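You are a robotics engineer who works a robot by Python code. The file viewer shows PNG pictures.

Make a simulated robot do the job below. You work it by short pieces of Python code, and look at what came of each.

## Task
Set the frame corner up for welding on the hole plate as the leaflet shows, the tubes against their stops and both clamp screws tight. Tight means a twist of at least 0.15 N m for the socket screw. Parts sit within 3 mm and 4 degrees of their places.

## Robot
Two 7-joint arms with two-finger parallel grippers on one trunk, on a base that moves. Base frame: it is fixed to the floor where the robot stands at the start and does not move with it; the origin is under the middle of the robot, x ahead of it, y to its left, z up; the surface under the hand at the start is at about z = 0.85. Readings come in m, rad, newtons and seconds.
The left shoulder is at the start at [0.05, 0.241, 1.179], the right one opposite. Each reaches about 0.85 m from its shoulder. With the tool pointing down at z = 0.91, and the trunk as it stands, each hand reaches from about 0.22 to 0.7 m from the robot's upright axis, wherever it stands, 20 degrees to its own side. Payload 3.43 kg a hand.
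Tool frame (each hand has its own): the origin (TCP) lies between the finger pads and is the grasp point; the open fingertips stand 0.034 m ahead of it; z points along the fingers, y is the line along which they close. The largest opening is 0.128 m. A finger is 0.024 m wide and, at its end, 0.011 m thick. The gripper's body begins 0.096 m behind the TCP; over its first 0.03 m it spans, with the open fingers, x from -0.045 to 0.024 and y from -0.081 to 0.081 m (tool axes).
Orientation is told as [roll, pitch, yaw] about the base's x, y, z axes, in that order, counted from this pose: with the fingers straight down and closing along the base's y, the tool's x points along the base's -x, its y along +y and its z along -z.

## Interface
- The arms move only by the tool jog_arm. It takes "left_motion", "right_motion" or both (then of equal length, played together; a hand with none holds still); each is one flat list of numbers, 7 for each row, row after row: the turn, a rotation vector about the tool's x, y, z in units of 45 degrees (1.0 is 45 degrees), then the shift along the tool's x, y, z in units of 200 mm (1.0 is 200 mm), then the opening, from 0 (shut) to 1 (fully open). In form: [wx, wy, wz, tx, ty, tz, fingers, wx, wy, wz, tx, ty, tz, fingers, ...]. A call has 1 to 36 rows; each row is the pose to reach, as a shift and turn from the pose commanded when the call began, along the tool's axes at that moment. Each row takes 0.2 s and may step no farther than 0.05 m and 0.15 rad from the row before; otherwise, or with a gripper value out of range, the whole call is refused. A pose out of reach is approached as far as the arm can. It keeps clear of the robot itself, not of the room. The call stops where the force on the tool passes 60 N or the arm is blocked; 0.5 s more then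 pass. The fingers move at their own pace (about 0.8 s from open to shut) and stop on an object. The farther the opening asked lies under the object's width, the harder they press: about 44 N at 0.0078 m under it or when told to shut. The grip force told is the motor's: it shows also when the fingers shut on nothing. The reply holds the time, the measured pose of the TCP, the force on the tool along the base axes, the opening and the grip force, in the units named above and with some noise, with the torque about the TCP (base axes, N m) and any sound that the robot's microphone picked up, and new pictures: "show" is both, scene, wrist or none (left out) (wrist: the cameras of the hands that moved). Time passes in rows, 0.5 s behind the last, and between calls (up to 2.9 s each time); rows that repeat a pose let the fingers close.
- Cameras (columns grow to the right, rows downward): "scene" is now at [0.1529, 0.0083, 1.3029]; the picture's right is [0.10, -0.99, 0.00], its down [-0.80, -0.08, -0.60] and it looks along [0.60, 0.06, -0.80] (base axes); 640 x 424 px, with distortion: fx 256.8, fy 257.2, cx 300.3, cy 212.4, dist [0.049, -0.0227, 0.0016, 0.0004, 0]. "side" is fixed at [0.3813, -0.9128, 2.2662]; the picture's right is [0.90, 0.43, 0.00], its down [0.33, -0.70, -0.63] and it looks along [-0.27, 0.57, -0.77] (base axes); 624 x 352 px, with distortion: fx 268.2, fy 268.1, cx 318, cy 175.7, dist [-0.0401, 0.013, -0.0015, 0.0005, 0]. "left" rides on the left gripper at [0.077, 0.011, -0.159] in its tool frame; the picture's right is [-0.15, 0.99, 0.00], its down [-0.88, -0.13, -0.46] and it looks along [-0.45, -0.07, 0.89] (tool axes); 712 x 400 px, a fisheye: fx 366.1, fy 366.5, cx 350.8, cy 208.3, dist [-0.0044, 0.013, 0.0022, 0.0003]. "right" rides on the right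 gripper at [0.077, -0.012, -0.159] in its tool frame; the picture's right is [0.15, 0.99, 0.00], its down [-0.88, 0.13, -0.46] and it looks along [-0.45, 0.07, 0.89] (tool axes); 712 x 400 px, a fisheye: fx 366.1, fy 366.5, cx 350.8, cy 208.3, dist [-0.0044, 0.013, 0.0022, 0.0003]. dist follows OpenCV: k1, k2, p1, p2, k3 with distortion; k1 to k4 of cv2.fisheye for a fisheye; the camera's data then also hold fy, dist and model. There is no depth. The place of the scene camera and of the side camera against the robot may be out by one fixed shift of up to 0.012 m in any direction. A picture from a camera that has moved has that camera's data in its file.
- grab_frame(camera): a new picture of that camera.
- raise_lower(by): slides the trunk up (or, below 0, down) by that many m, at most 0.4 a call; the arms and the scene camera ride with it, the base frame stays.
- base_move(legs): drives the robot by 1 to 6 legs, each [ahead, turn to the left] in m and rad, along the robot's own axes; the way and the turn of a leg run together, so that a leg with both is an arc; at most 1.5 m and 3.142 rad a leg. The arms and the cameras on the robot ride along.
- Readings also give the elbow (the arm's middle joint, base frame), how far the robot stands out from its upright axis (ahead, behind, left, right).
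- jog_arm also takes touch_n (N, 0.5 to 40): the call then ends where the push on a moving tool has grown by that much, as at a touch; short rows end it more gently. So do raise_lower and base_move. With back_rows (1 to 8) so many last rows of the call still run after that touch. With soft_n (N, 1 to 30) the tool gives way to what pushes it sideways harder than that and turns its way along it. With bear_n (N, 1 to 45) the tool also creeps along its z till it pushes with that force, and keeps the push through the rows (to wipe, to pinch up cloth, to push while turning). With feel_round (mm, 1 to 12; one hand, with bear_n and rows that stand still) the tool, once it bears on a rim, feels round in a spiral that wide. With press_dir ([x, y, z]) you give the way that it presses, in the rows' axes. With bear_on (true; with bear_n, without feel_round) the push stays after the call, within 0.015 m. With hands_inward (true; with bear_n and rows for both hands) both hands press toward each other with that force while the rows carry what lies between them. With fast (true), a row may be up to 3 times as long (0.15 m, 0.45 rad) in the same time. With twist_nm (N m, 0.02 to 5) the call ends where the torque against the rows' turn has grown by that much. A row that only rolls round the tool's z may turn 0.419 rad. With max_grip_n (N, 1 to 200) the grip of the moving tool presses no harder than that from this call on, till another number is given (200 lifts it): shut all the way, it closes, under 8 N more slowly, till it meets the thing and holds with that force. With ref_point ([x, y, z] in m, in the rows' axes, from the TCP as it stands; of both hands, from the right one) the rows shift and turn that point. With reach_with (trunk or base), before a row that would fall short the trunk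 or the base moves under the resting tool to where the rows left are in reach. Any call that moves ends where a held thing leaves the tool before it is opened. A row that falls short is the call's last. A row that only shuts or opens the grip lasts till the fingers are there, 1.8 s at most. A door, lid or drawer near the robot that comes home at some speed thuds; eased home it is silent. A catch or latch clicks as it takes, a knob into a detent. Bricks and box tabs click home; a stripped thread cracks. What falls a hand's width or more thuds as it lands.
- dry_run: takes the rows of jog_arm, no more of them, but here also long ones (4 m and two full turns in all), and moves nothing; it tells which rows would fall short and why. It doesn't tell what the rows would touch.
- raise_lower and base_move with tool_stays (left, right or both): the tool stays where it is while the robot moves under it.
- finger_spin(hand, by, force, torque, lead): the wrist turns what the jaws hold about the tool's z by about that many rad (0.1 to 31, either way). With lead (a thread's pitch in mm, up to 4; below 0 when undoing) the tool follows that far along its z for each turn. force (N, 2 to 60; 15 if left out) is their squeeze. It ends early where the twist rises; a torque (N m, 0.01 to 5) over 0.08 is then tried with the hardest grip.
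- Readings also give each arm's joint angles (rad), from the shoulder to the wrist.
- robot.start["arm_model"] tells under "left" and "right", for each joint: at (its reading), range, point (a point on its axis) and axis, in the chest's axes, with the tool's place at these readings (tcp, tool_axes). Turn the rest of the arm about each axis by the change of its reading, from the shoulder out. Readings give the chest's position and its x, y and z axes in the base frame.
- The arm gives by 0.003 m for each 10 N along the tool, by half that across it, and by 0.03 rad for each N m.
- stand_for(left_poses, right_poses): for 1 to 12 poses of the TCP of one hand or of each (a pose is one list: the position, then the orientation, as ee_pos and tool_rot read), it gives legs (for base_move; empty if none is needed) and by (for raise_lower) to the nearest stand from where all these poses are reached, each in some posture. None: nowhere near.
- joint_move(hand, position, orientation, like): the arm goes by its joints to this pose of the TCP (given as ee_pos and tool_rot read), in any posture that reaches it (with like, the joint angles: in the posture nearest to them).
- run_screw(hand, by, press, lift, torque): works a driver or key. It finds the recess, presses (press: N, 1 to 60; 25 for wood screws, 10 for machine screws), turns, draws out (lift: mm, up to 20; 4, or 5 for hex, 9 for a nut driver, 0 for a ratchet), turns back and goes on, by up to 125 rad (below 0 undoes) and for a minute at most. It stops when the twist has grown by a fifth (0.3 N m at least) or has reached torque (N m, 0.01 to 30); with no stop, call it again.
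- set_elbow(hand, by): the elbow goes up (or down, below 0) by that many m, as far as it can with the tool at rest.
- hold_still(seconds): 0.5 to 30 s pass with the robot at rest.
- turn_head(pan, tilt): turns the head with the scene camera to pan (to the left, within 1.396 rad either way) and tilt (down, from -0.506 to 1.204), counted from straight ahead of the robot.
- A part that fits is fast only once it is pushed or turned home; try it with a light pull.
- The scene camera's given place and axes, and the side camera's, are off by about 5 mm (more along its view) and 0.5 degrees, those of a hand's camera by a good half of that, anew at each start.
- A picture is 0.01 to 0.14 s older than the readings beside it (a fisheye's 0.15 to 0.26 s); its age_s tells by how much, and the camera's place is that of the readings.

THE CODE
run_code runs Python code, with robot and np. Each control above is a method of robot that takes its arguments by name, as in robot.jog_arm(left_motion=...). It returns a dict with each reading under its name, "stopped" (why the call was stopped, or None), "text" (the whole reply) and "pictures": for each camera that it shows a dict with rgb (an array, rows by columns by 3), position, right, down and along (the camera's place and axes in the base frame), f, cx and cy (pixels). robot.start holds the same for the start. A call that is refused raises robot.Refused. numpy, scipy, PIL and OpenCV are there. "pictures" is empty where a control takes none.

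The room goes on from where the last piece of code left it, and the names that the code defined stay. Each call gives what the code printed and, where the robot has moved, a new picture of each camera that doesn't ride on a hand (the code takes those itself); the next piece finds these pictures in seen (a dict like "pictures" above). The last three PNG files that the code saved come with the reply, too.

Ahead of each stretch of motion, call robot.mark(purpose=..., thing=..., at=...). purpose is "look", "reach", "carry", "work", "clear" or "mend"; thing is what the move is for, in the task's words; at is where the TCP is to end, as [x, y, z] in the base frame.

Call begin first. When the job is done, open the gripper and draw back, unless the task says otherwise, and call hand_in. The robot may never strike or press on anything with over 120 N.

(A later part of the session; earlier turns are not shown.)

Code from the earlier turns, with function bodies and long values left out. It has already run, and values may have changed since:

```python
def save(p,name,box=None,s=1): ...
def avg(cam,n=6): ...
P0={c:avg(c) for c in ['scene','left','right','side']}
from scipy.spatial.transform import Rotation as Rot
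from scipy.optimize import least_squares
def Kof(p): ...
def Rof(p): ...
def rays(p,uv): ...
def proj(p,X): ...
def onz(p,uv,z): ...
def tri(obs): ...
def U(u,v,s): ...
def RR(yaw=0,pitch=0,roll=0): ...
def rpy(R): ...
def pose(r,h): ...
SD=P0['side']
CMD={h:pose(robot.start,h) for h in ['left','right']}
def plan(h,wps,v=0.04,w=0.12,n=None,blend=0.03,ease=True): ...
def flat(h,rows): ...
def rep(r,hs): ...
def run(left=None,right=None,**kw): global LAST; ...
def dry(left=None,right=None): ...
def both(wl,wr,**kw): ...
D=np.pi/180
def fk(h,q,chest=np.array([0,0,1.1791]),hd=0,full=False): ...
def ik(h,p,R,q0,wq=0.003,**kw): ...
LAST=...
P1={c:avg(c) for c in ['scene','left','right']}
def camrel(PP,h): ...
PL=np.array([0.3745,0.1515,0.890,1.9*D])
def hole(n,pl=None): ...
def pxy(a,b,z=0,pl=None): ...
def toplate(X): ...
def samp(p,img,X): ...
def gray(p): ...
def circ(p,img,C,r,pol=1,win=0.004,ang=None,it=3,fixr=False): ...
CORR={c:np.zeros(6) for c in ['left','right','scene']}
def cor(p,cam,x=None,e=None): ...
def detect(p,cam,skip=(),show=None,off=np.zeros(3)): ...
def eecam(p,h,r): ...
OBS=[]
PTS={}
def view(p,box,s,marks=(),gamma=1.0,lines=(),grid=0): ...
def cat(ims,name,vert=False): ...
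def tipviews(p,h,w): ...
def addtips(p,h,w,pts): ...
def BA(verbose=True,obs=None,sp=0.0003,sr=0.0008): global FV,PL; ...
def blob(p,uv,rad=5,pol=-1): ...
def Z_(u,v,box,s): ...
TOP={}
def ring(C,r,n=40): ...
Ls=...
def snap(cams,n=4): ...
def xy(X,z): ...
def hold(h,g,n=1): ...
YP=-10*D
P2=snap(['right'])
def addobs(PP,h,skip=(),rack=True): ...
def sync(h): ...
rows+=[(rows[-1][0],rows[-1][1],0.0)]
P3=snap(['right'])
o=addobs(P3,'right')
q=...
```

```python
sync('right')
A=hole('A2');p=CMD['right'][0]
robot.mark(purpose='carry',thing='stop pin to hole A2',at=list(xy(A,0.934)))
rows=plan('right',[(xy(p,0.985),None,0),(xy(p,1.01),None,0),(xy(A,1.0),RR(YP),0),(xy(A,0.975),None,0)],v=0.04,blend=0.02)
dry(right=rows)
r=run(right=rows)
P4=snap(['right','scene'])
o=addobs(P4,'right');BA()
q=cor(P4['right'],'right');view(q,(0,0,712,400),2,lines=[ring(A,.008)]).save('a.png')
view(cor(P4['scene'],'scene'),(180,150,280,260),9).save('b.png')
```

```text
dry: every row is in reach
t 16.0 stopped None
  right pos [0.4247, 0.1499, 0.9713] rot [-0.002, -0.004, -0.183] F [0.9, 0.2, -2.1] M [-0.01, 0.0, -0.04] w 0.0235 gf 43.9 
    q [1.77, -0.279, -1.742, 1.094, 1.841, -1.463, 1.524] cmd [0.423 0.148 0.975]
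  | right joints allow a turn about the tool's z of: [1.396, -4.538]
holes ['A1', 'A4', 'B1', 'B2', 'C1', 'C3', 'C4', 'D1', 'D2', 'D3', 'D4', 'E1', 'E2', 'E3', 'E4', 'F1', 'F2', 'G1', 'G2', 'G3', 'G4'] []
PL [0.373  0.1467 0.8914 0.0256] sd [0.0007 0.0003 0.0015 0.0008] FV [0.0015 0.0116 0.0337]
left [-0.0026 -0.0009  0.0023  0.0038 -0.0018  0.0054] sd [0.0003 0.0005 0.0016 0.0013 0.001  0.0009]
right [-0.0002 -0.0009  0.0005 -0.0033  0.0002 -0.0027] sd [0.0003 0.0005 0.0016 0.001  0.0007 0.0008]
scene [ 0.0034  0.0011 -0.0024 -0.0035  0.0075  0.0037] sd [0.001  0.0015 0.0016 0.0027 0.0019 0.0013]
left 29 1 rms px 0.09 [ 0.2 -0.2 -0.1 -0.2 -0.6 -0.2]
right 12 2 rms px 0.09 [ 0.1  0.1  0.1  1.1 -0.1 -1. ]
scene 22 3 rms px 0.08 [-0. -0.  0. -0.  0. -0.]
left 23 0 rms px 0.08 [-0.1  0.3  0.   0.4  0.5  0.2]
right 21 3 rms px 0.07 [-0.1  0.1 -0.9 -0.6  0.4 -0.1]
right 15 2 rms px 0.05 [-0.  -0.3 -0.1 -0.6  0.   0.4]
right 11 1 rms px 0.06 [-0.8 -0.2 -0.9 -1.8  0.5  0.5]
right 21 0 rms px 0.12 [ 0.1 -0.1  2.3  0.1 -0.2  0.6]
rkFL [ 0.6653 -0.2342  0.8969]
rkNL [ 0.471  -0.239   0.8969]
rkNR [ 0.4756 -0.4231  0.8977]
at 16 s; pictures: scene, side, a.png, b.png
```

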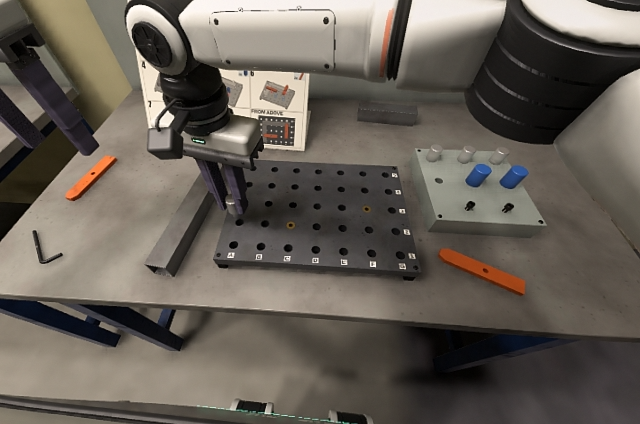

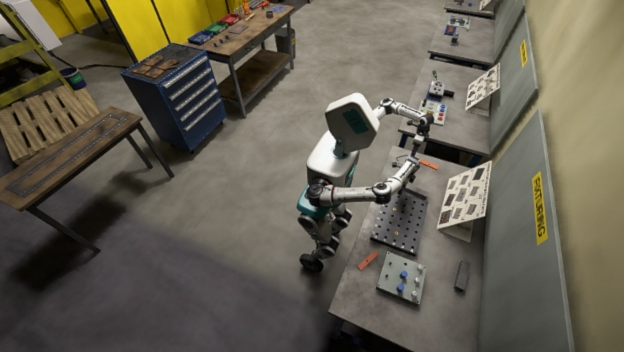

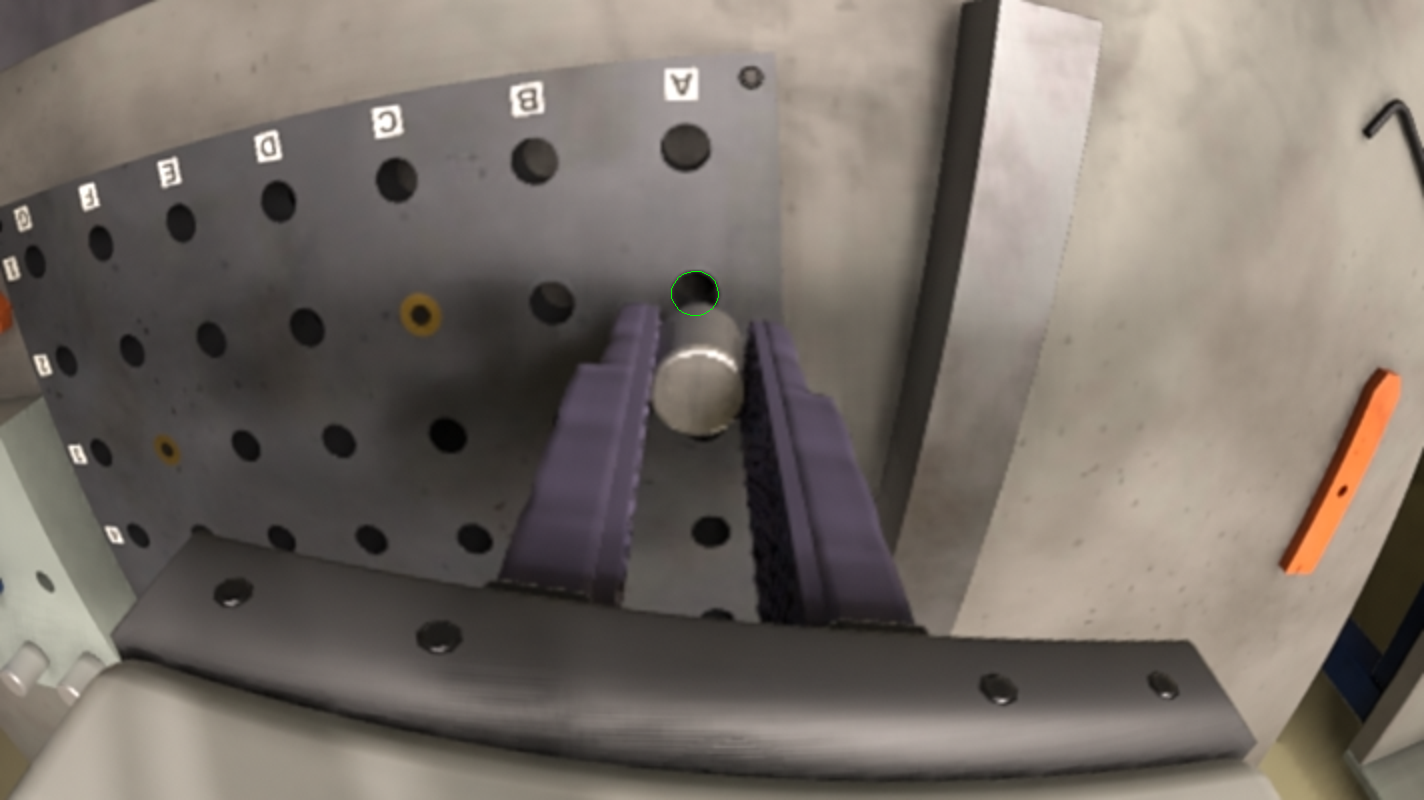

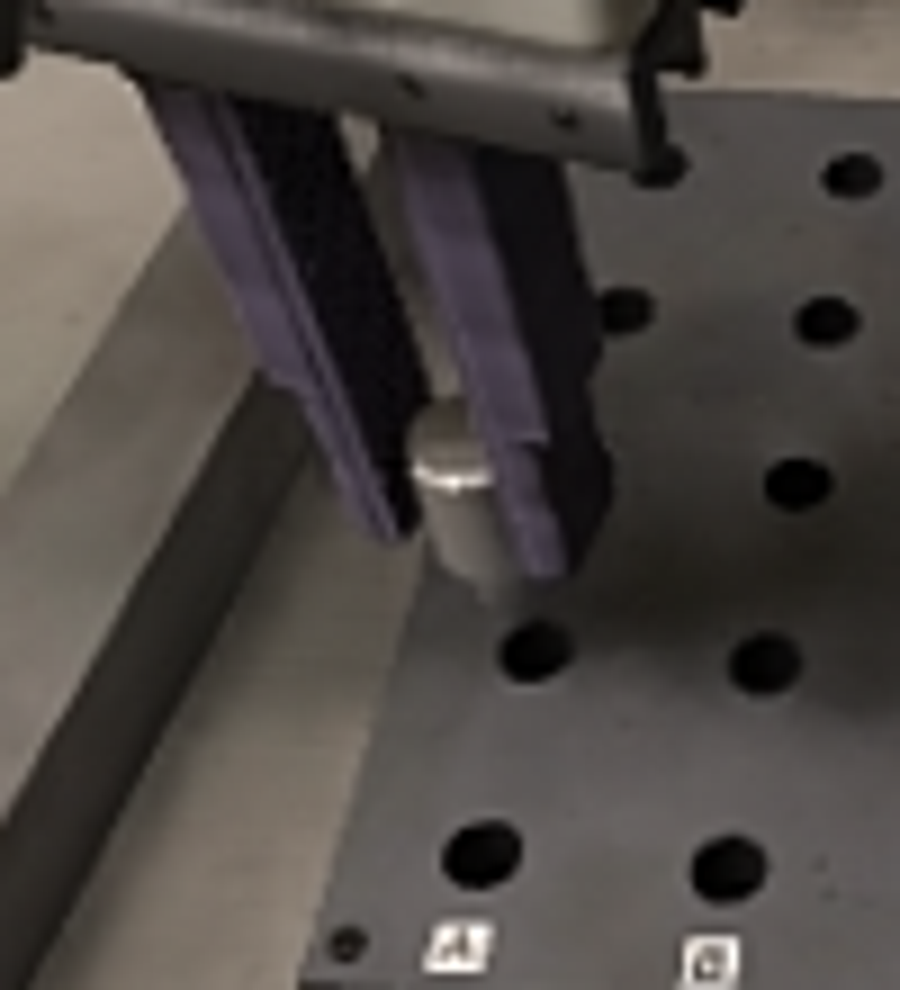

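```python
for o in OBS:
    if o['cam']!='scene': o['loose']=1
def BA2(v=True): BA(v,sp=0.001,sr=0.0008)
BA2()
def vispose(PP,h,skip=(),sp=0.003):
    p=PP[h];p.pop('e',None)
    for k in range(2):
        H,_=detect(p,h,skip);X=[hole(n) for n in H];uv=list(H.values());q=cor(p,h)
        for n in ('rkFL','rkNL','rkNR'):
            u=proj(q,PTS[n])[0]
            if not(12<u[0]<700 and 12<u[1]<300): continue
            c=circ(q,gray(p),PTS[n],0.0036,1,0.0025)
            if c and c[2]<0.25 and 0.003<c[1]<0.0042 and np.linalg.norm(c[0]-PTS[n])<0.003: X.append(PTS[n]);uv.append(proj(q,c[0])[0])
        if not X: print('no marks seen');p['e']=np.zeros(6);break
        s=least_squares(lambda e:np.r_[((proj(cor(p,h,e=e),X)-np.array(uv))/0.15).ravel(),e/np.array([sp]*3+[.0015]*3)],np.zeros(6),x_scale=1e-3,loss='soft_l1')
        p['e']=s.x
    e=p['e'];t,R=p['tcp'];c=p['position']+Rof(p)@CORR[h][:3];dR=Rot.from_rotvec(e[3:]).as_matrix()
    t2=c+e[:3]+dR@(t-c);R2=dR@R
    print('vis',h,len(X),'marks; tcp',t2,'rot',rpy(R2),'minus reading mm',np.round((t2-t)*1e3,1))
    PP['vis_'+h]=(t2,R2);return t2,R2
t3,R3=vispose(P3,'right');t4,R4=vispose(P4,'right')
ims=[]
for PP,(t,R) in ((P3,(t3,R3)),(P4,(t4,R4))):
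    q=cor(PP['right'],'right');dz=t3[2]-0.9278
    C=t+R@np.array([0,0,dz]);c=circ(q,gray(q),C,0.012,0,0.002,ang=np.linspace(-1.2,1.2,30),fixr=True);print(R.T@(c[0]-t)*1e3,c[1:])
    ims.append(view(q,(305,130,395,235),8,lines=[ring(C,.012),ring(t+R@np.array([0,0,dz+.030]),.012)],gamma=.7))
cat(ims,'a.png')
```

```text
PL [0.3732 0.1468 0.8916 0.0256] sd [0.0008 0.0005 0.0016 0.0014] FV [0.0015 0.0117 0.0337]
left [-0.0029 -0.0008  0.002   0.0039 -0.001   0.0055] sd [0.0003 0.0005 0.0017 0.0013 0.0012 0.0013]
right [-0.0003 -0.0009  0.0007 -0.0029  0.0009 -0.0026] sd [0.0003 0.0005 0.0016 0.001  0.0009 0.0013]
scene [ 0.0039  0.0011 -0.0025 -0.0031  0.0063  0.004 ] sd [0.0015 0.0018 0.0019 0.0027 0.0021 0.0016]
left 29 1 rms px 0.08 [ 0.5 -0.4 -0.2  0.1 -0.4 -0.2]
right 12 2 rms px 0.09 [ 0.3  0.3  0.2  0.6 -0.  -1. ]
scene 22 3 rms px 0.09 [-0.  -0.1  0.  -0.   0.  -0. ]
left 23 0 rms px 0.07 [-0.1  0.7  0.3 -0.   0.4  0.2]
right 21 3 rms px 0.06 [-0.1  0.1 -1.1 -0.3  0.1 -0.2]
right 15 2 rms px 0.04 [ 0.  -0.3 -0.2 -0.1 -0.1  0.4]
right 11 1 rms px 0.05 [-0.8 -0.3 -1.  -0.7  0.1  0.4]
right 21 0 rms px 0.09 [ 0.1 -0.1  3.   0.4  0.1  0.6]
rkFL [ 0.6652 -0.2339  0.897 ]
rkNL [ 0.4712 -0.2387  0.8969]
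rkNR [ 0.4758 -0.4228  0.8975]
vis right 12 marks; tcp [ 0.5677 -0.2582  0.938 ] rot [ 0.0008  0.0006 -0.1726] minus reading mm [-0.8 -0.3 -0.9]
vis right 21 marks; tcp [0.4248 0.1499 0.9746] rot [-0.0006 -0.0029 -0.1822] minus reading mm [ 0.1 -0.   3.3]
[-1.0687  0.2776 10.1879] (0.012, 0.5483965720556858, 2.3255670907976205)
[-1.5751  0.2437 10.1927] (0.012, 0.40362209315629494, 2.5326299131168906)
at 16 s; pictures: a.png
```

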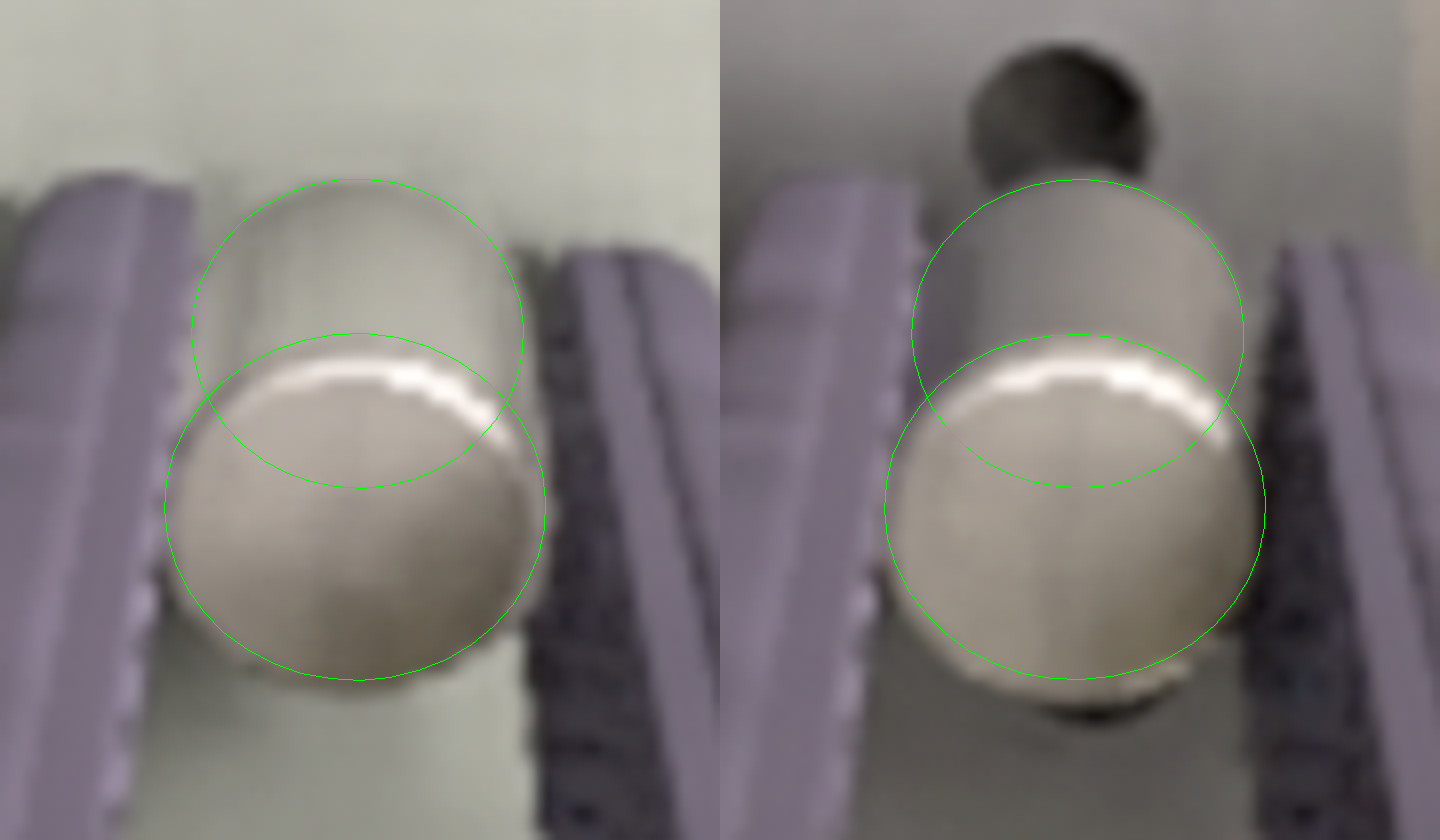

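```python
p=P4['right'];print('given-ee',(p['given'][0]-p['position'])*1e3, LAST['chest position'])
CMD['right']=(t4,R4)
tg=A-np.array([0.0005,0.0001,0])
rows=plan('right',[(xy(tg,0.962),RR(YP),0)],v=0.007,ease=False)
rows+=[(xy(tg,z),RR(YP),0) for z in np.arange(0.957,0.9295,-0.0045)]
r=run(right=rows,touch_n=8)
P5=snap(['right']);t5,R5=vispose(P5,'right')
view(cor(P5['right'],'right'),(250,80,450,260),5,lines=[ring(A,.0125)],gamma=.7).save('a.png')
```

```text
given-ee [-0.5676 -2.084   0.2338] [-0.0007, 0.0001, 1.1791]
t 17.8 stopped stopped in row 6 (right hand): the force on the tool changed by as much as was asked; the commanded pose now lies on the row's line, as far along as the tool got
  right pos [0.4229, 0.1454, 0.9514] rot [-0.001, -0.003, -0.173] F [0.3, 0.0, 0.8] M [-0.03, 0.0, -0.03] w 0.0235 gf 43.8 
    q [1.747, -0.271, -1.777, 1.121, 1.831, -1.424, 1.527] cmd [0.4229 0.1454 0.9514]
  | right joints allow a turn about the tool's z of: [1.396, -4.538]
  | stopped in row 6 (right hand): the force on the tool changed by as much as was asked; the commanded pose now lies on the row's line, as far along as the tool got
vis right 18 marks; tcp [0.4232 0.1453 0.9519] rot [-0.0005 -0.0018 -0.173 ] minus reading mm [ 0.3 -0.1  0.5]
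at 18 s; pictures: scene, side, a.png
```

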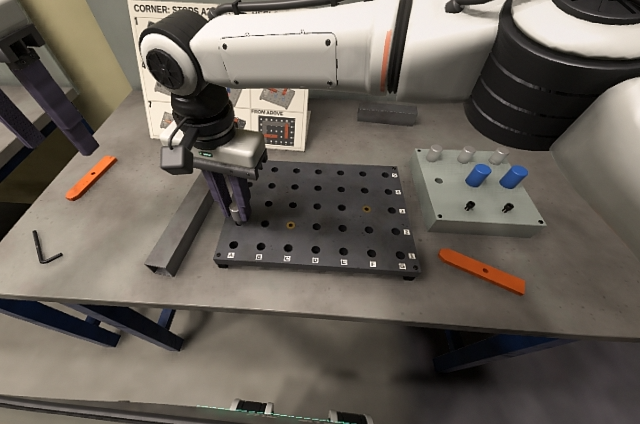

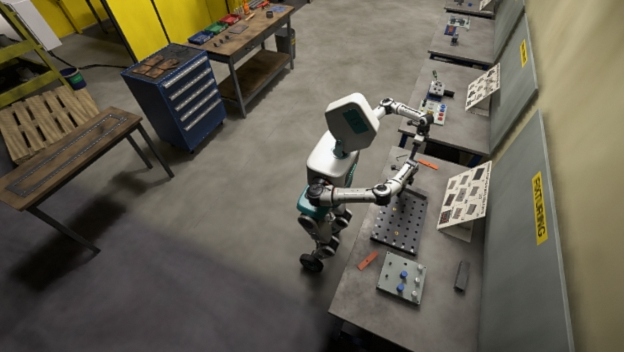

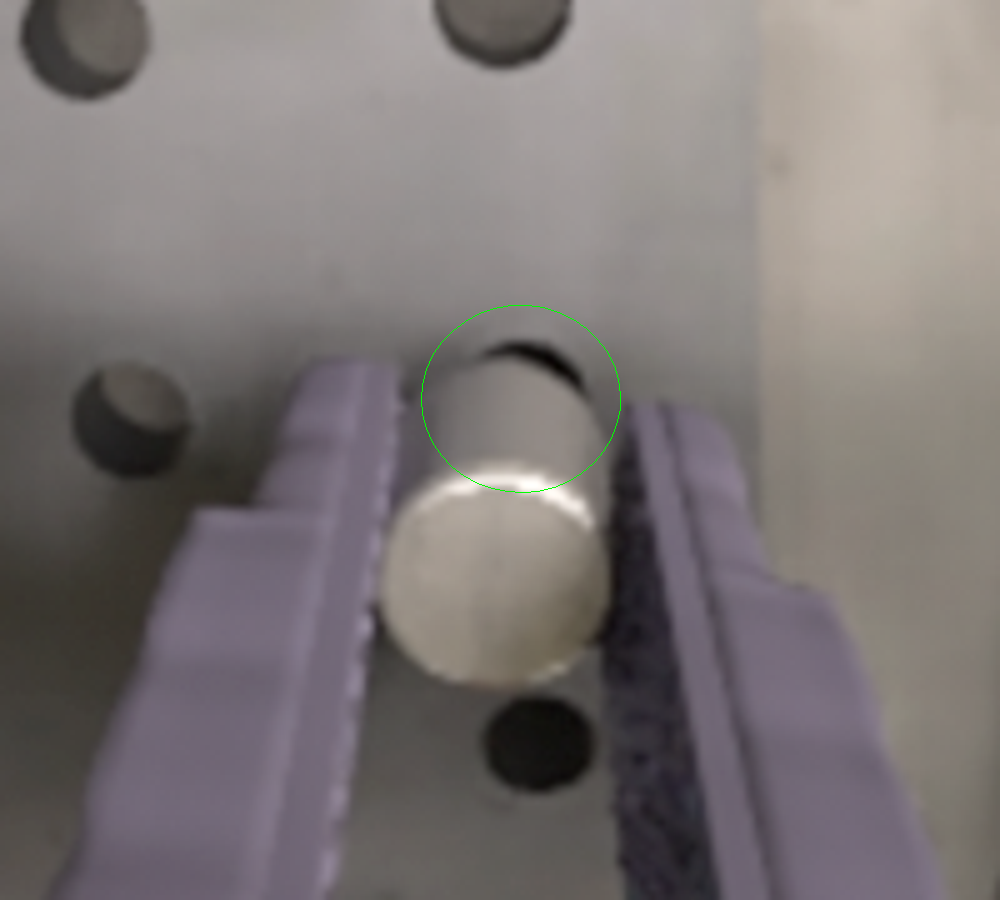

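```python
CMD['right']=(t5,R5)
d=np.array([-0.0002,0.0023,0])
rows=[(t5+d*k,R5,0) for k in (.35,.7,1)]+[(t5+d,R5,0)]*7
r=run(right=rows,bear_n=8)
P6=snap(['right']);t6,R6=vispose(P6,'right')
view(cor(P6['right'],'right'),(250,80,450,260),5,lines=[ring(A,.0125)],gamma=.7).save('a.png')
```

```text
t 19.9 stopped None
  right pos [0.4229, 0.1457, 0.9514] rot [-0.006, -0.005, -0.175] F [-0.7, -2.1, 6.8] M [-0.16, 0.02, -0.01] w 0.0235 gf 43.8 
    q [1.745, -0.276, -1.777, 1.114, 1.831, -1.428, 1.525] cmd [0.4229 0.1457 0.9514]
  | right joints allow a turn about the tool's z of: [1.396, -4.538]
vis right 18 marks; tcp [0.4231 0.1456 0.9518] rot [-0.0032 -0.0044 -0.1743] minus reading mm [ 0.2 -0.1  0.4]
at 20 s; pictures: scene, side, a.png
```

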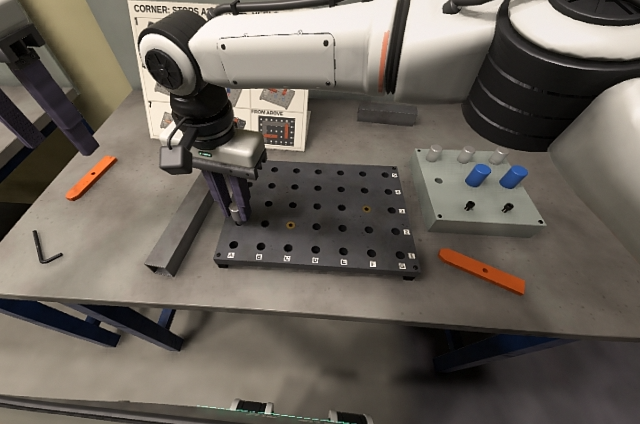

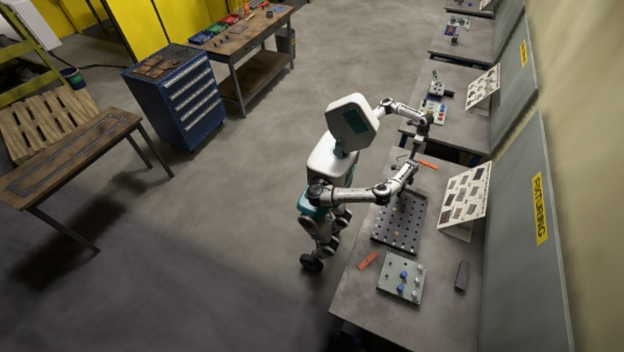

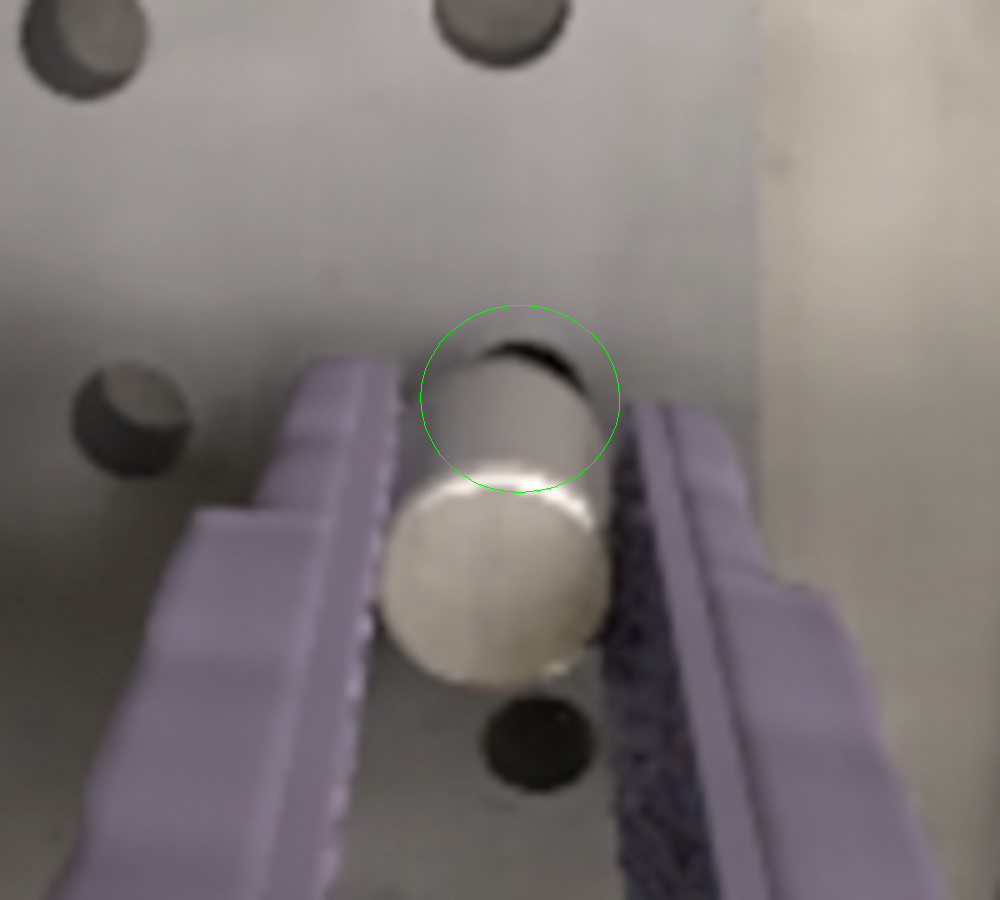

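```python
robot.mark(purpose='work',thing='stop pin into hole A2',at=list(xy(A,0.933)))
r=run(right=hold('right',0,3),bear_n=10,feel_round=4)
P6=snap(['right']);t6,R6=vispose(P6,'right')
view(cor(P6['right'],'right'),(250,80,450,260),5,lines=[ring(A,.0125),ring(A+[0,0,.03],.0125)],gamma=.7).save('a.png')
```

```text
t 25.4 stopped stopped in row 3 (right hand): it sank and bears again, or is held from two sides; the commanded pose is now the measured one
  right pos [0.4208, 0.1491, 0.9335] rot [0.013, -0.013, -0.167] F [1.0, -0.6, 0.2] M [-0.05, 0.0, 0.0] w 0.0235 gf 44.2 
    q [1.707, -0.265, -1.787, 1.145, 1.785, -1.386, 1.546] cmd [0.4208 0.1491 0.9335]
  | right joints allow a turn about the tool's z of: [1.396, -4.538]
  | the right tool went since the first touch: [-0.0017, 0.0024, -0.0187]
  | stopped in row 3 (right hand): it sank and bears again, or is held from two sides; the commanded pose is now the measured one
vis right 17 marks; tcp [0.4212 0.1481 0.9332] rot [ 0.015  -0.0155 -0.1686] minus reading mm [ 0.4 -1.  -0.3]
at 25 s; pictures: scene, side, a.png
```

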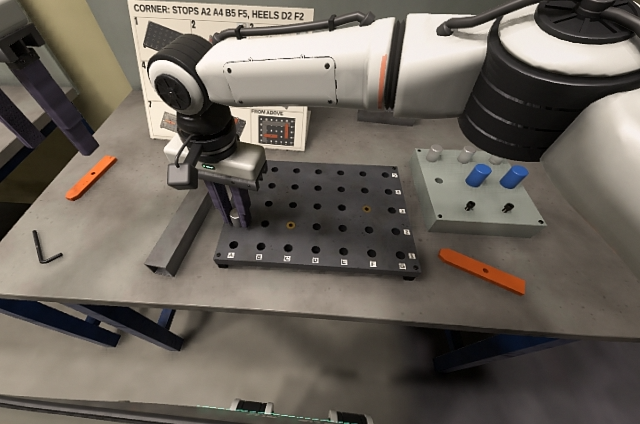

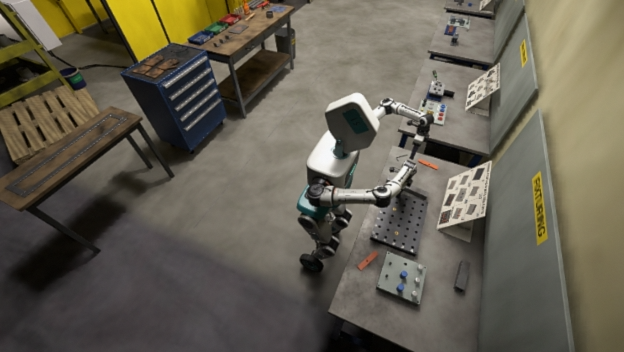

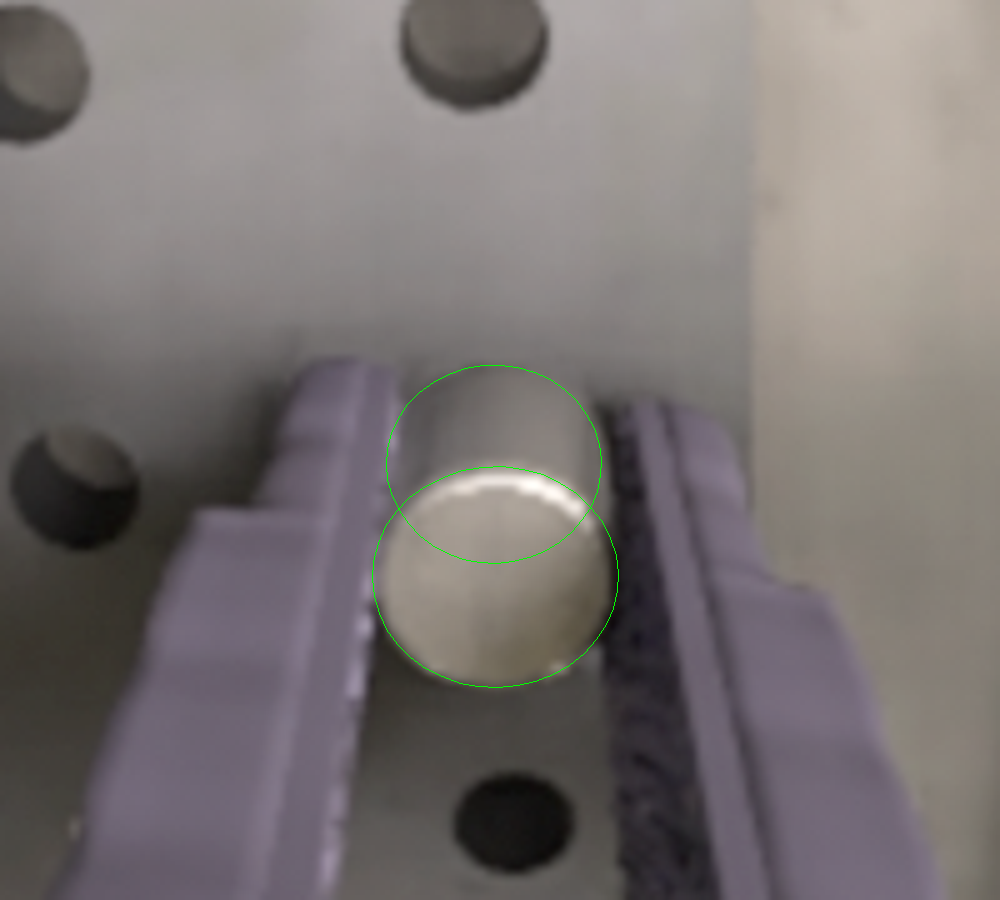

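```python
q=np.array(LAST['right_joint angles'])
for n,X in [('p2',xy(TOP['p2'],.936)),('p2',xy(TOP['p2'],.99)),('p3',xy(TOP['p3'],.936)),('p3',xy(TOP['p3'],.99)),('p4',xy(TOP['p4'],.936)),('p4',xy(TOP['p4'],.99)),('A4',xy(hole('A4'),.933)),('A4',xy(hole('A4'),.98)),('B5',xy(hole('B5'),.933)),('B5',xy(hole('B5'),.98)),('F5',xy(hole('F5'),.933))]:
    qq,e=ik('right',X,RR(YP),q,wq=1e-4);print(n,X,np.round(qq,2),round(e,4))
    t,R=CMD['right'];print('    ',robot.dry_run(right_motion=flat('right',[(t+[0,0,.06],R,.4),(X,RR(YP),.4)]))['text'])
```

```text
p2 [ 0.6384 -0.2569  0.936 ] [ 1.64  0.35 -1.82  0.68  1.78 -1.48  0.48] 0.0
     every row is in reach
p2 [ 0.6384 -0.2569  0.99  ] [ 1.72  0.34 -1.8   0.66  1.8  -1.58  0.47] 0.0
     every row is in reach
p3 [ 0.6407 -0.3269  0.936 ] [ 1.63  0.41 -1.81  0.57  1.78 -1.5   0.31] 0.0
     every row is in reach
p3 [ 0.6407 -0.3269  0.99  ] [ 1.71  0.4  -1.8   0.54  1.79 -1.59  0.3 ] 0.0
     every row is in reach
p4 [ 0.6422 -0.3971  0.936 ] [ 1.58  0.32 -1.89  0.13  1.89 -1.54 -0.02] 0.0008
     right hand would fall short: row 2 (row 2: the arm is stretched; short by 0.004 m and 0.0 rad; no clear posture reaches the last pose from here; it does with the base 0.1 m ahead and 0.0 to the left; it does with the tool turned by [-0.052, -0.262, 0.0] rad about the base axes; with reach_with the robot looks for a place from which the rows are in reach)
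p4 [ 0.6422 -0.3971  0.99  ] [ 1.67  0.32 -1.95  0.13  1.93 -1.62 -0.02] 0.0022
     right hand would fall short: row 2 (row 2: joint 4 at its end (1 is at the shoulder); short by 0.007 m and 0.0 rad; no clear posture reaches the last pose from here; it does with the base 0.1 m ahead and 0.0 to the left; it does with the tool turned by [-0.052, -0.262, 0.0] rad about the base axes; with reach_with the robot looks for a place from which the rows are in reach)
A4 [0.5231 0.1507 0.933 ] [ 1.55 -0.39 -1.57  0.6   1.55 -1.53  1.16] 0.0157
     right hand would fall short: row 2 (row 2: the arm would meet the robot's body; short by 0.083 m and 0.017 rad; no clear posture reaches the last pose from here; it does with the base 0.1 m ahead and 0.0 to the left; it does with the tool turned by [0.157, -0.209, 0.0] rad about the base axes; with reach_with the robot looks for a place from which the rows are in reach)
A4 [0.5231 0.1507 0.98  ] [ 1.65 -0.39 -1.57  0.59  1.63 -1.58  1.16] 0.0164
     right hand would fall short: row 2 (row 2: the arm would meet the robot's body; short by 0.073 m and 0.017 rad; no clear posture reaches the last pose from here; it does with the base 0.1 m ahead and 0.0 to the left; it does with the tool turned by [0.157, -0.209, 0.0] rad about the base axes; with reach_with the robot looks for a place from which the rows are in reach)
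B5 [0.5744 0.102  0.933 ] [ 1.55 -0.39 -1.57  0.37  1.56 -1.52  0.94] 0.0158
     right hand would fall short: row 2 (row 2: the arm would meet the robot's body; short by 0.076 m and 0.0 rad; no clear posture reaches the last pose from here; it does with the base 0.1 m ahead and 0.0 to the left; it does with the tool turned by [0.157, -0.209, 0.0] rad about the base axes; with reach_with the robot looks for a place from which the rows are in reach)
B5 [0.5744 0.102  0.98  ] [ 1.64 -0.39 -1.57  0.37  1.62 -1.59  0.94] 0.0165
     right hand would fall short: row 2 (row 2: the arm would meet the robot's body; short by 0.075 m and 0.0 rad; no clear posture reaches the last pose from here; it does with the base 0.1 m ahead and 0.0 to the left; it does with the tool turned by [0.157, -0.209, 0.0] rad about the base axes; with reach_with the robot looks for a place from which the rows are in reach)
F5 [ 0.5795 -0.098   0.933 ] [ 1.68  0.23 -1.83  1.05  1.78 -1.43  0.96] 0.0
     every row is in reach
at 25 s; pictures: scene, side
```

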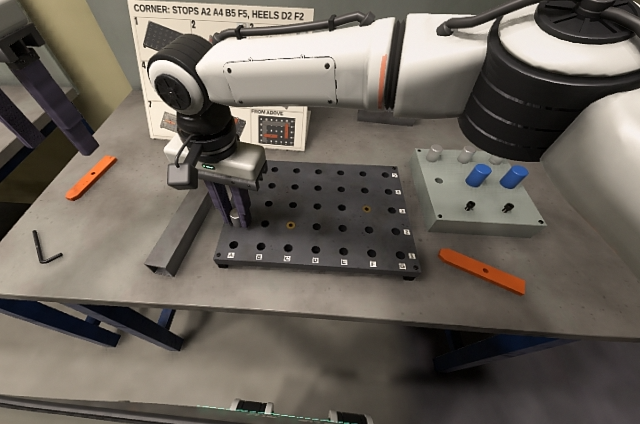

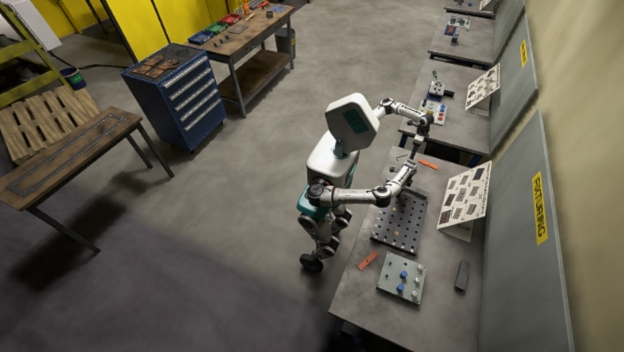

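```python
SD2=avg('side',8)
# correct the side camera with the plate's holes
offs=onz(SD,[Z_(328,535,(340,120),6),Z_(340,679,(340,120),6)],PL[2])-np.array([hole('C2'),hole('F3')]);print(offs)
sd=dict(SD2);sd['position']=SD2['position']-offs.mean(0)
def rect(x0,x1,y0,y1,z): return np.array([[x0,y0,z],[x1,y0,z],[x1,y1,z],[x0,y1,z],[x0,y0,z]])
view(sd,(280,130,400,290),9,gamma=.6,lines=[rect(-.1,.1,-.15,.15,.85),np.array([[.262,.54,.853],[.3,-.5,.853]])],marks=[[0,0,z] for z in (0,.4,.85,1.179)]).save('a.png')
view(sd,(280,130,400,290),9,gamma=.6).save('b.png')
view(P1['left'],(0,0,260,120),5,gamma=.5).save('c.png')
```

```text
[[-0.001   0.0208 -0.    ]
 [-0.0015  0.0175 -0.    ]]
at 25 s; pictures: a.png, b.png, c.png
```

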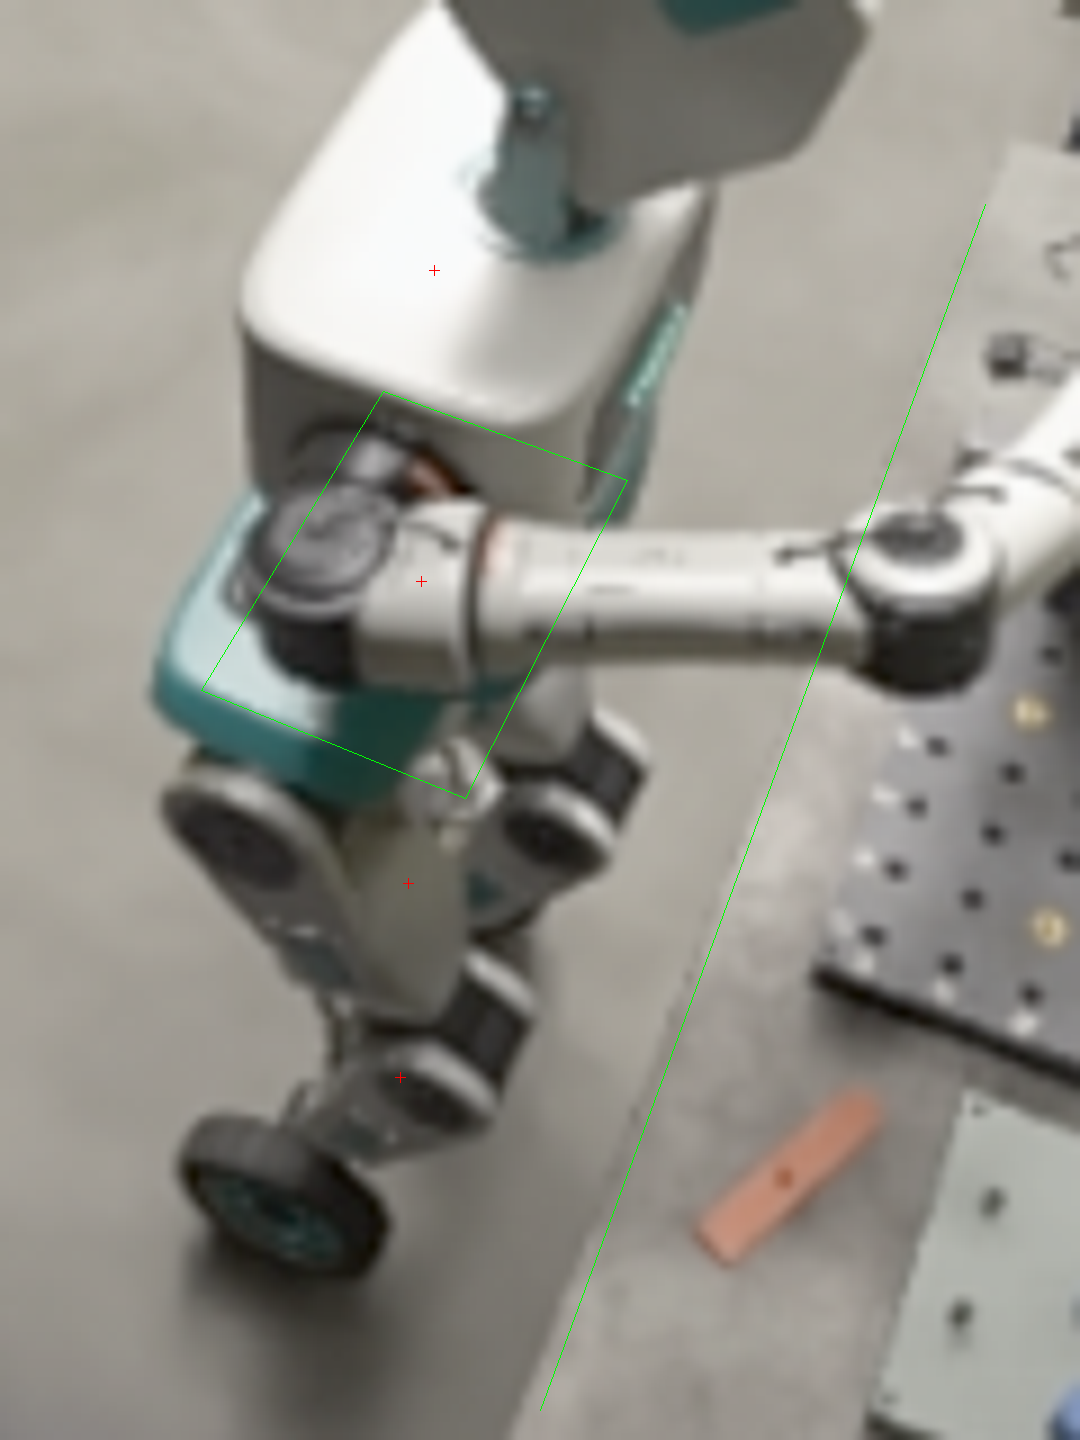

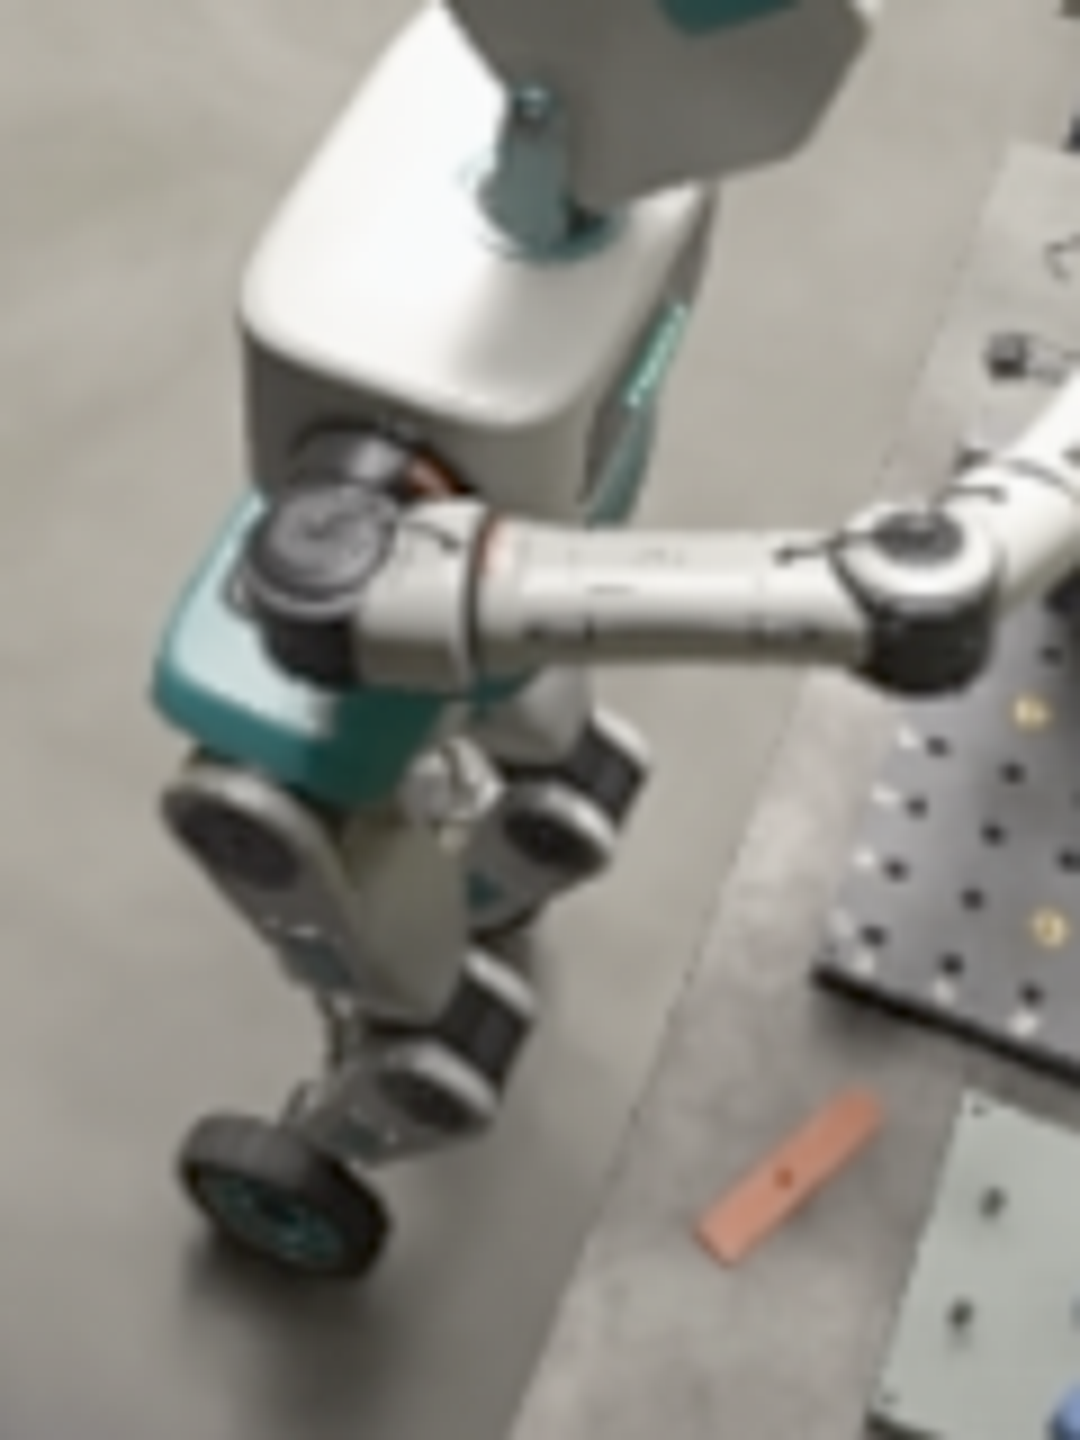

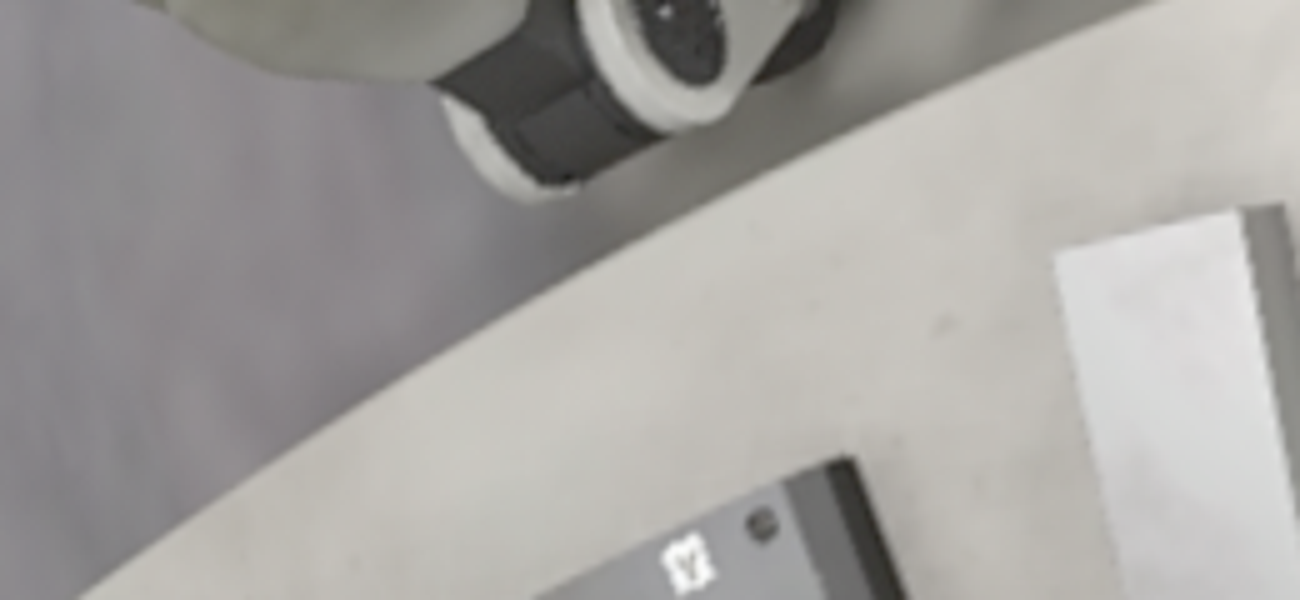

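```python
qS=cor(P1['scene'],'scene');qL0=cor(P0['left'],'left');qL1=cor(P1['left'],'left');qR0=cor(P0['right'],'right');qR4=cor(P4['right'],'right')
bS=(20,140)
print('long tube near top L',tri([(qS,Z_(872,868,bS,7)),(qL0,U(1199,97,2)),(qL1,U(497,85,2)),(qR4,U(1101,21,2))]))
print('long tube near top R',tri([(qS,Z_(1018,893,bS,7)),(qL0,U(1146,88,2)),(qL1,U(422,102,2))]))
print('long tube near bot R',tri([(qS,Z_(1078,960,bS,7)),(qL0,U(1113,84,2)),(qR4,U(962,5,2))]))
print('long tube far top L',tri([(qS,Z_(1320,138,bS,7)),(qL1,U(596,543,2))]))
print('clampR hole',tri([(qS,Z_(686,1122,(400,130),8)),(qL0,U(259,315,2)),(qR0,U(786,221,2))]))
print('clampL hole',tri([(qS,Z_(510,231,bS,7)),(qL0,U(1368,375,2)),(qL1,U(1011,366,2)),(qR4,U(1342,491,2))]))
print('edge',onz(qS,[U(0,737,2.5),U(400,760,2.5),U(800,785,2.5),U(1200,812,2.5),U(1590,836,2.5)],0.852))
view(qS,(345,90,435,135),15,gamma=.7).save('a.png')
```

```text
long tube near top L (array([0.324 , 0.2915, 0.8895]), [array([-0.7, -0.3]), array([-1. , -0.4]), array([-0.3, -0.6]), array([-0. ,  1.2])])
long tube near top R (array([0.3199, 0.2521, 0.8902]), [array([-0.3, -0.1]), array([-0.5,  0.2]), array([-0.1, -0.2])])
long tube near bot R (array([0.3198, 0.2531, 0.8496]), [array([-0.2, -0.2]), array([-0.7, -0. ]), array([ 0.4, -0.3])])
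long tube far top L (array([0.5922, 0.2619, 0.8901]), [array([-0.,  0.]), array([-0.,  0.])])
clampR hole (array([ 0.3817, -0.3124,  0.8618]), [array([0. , 0.1]), array([-0., -0.]), array([0. , 0.2])])
clampL hole (array([0.5493, 0.534 , 0.8616]), [array([-0.1,  0.2]), array([-0.1,  0.1]), array([-0.1,  0.4]), array([ 0.2, -0.1])])
edge [[ 0.2611  0.5378  0.852 ]
 [ 0.2699  0.2557  0.852 ]
 [ 0.2774 -0.0183  0.852 ]
 [ 0.2875 -0.2783  0.852 ]
 [ 0.2953 -0.5269  0.852 ]]
at 25 s; pictures: a.png
```

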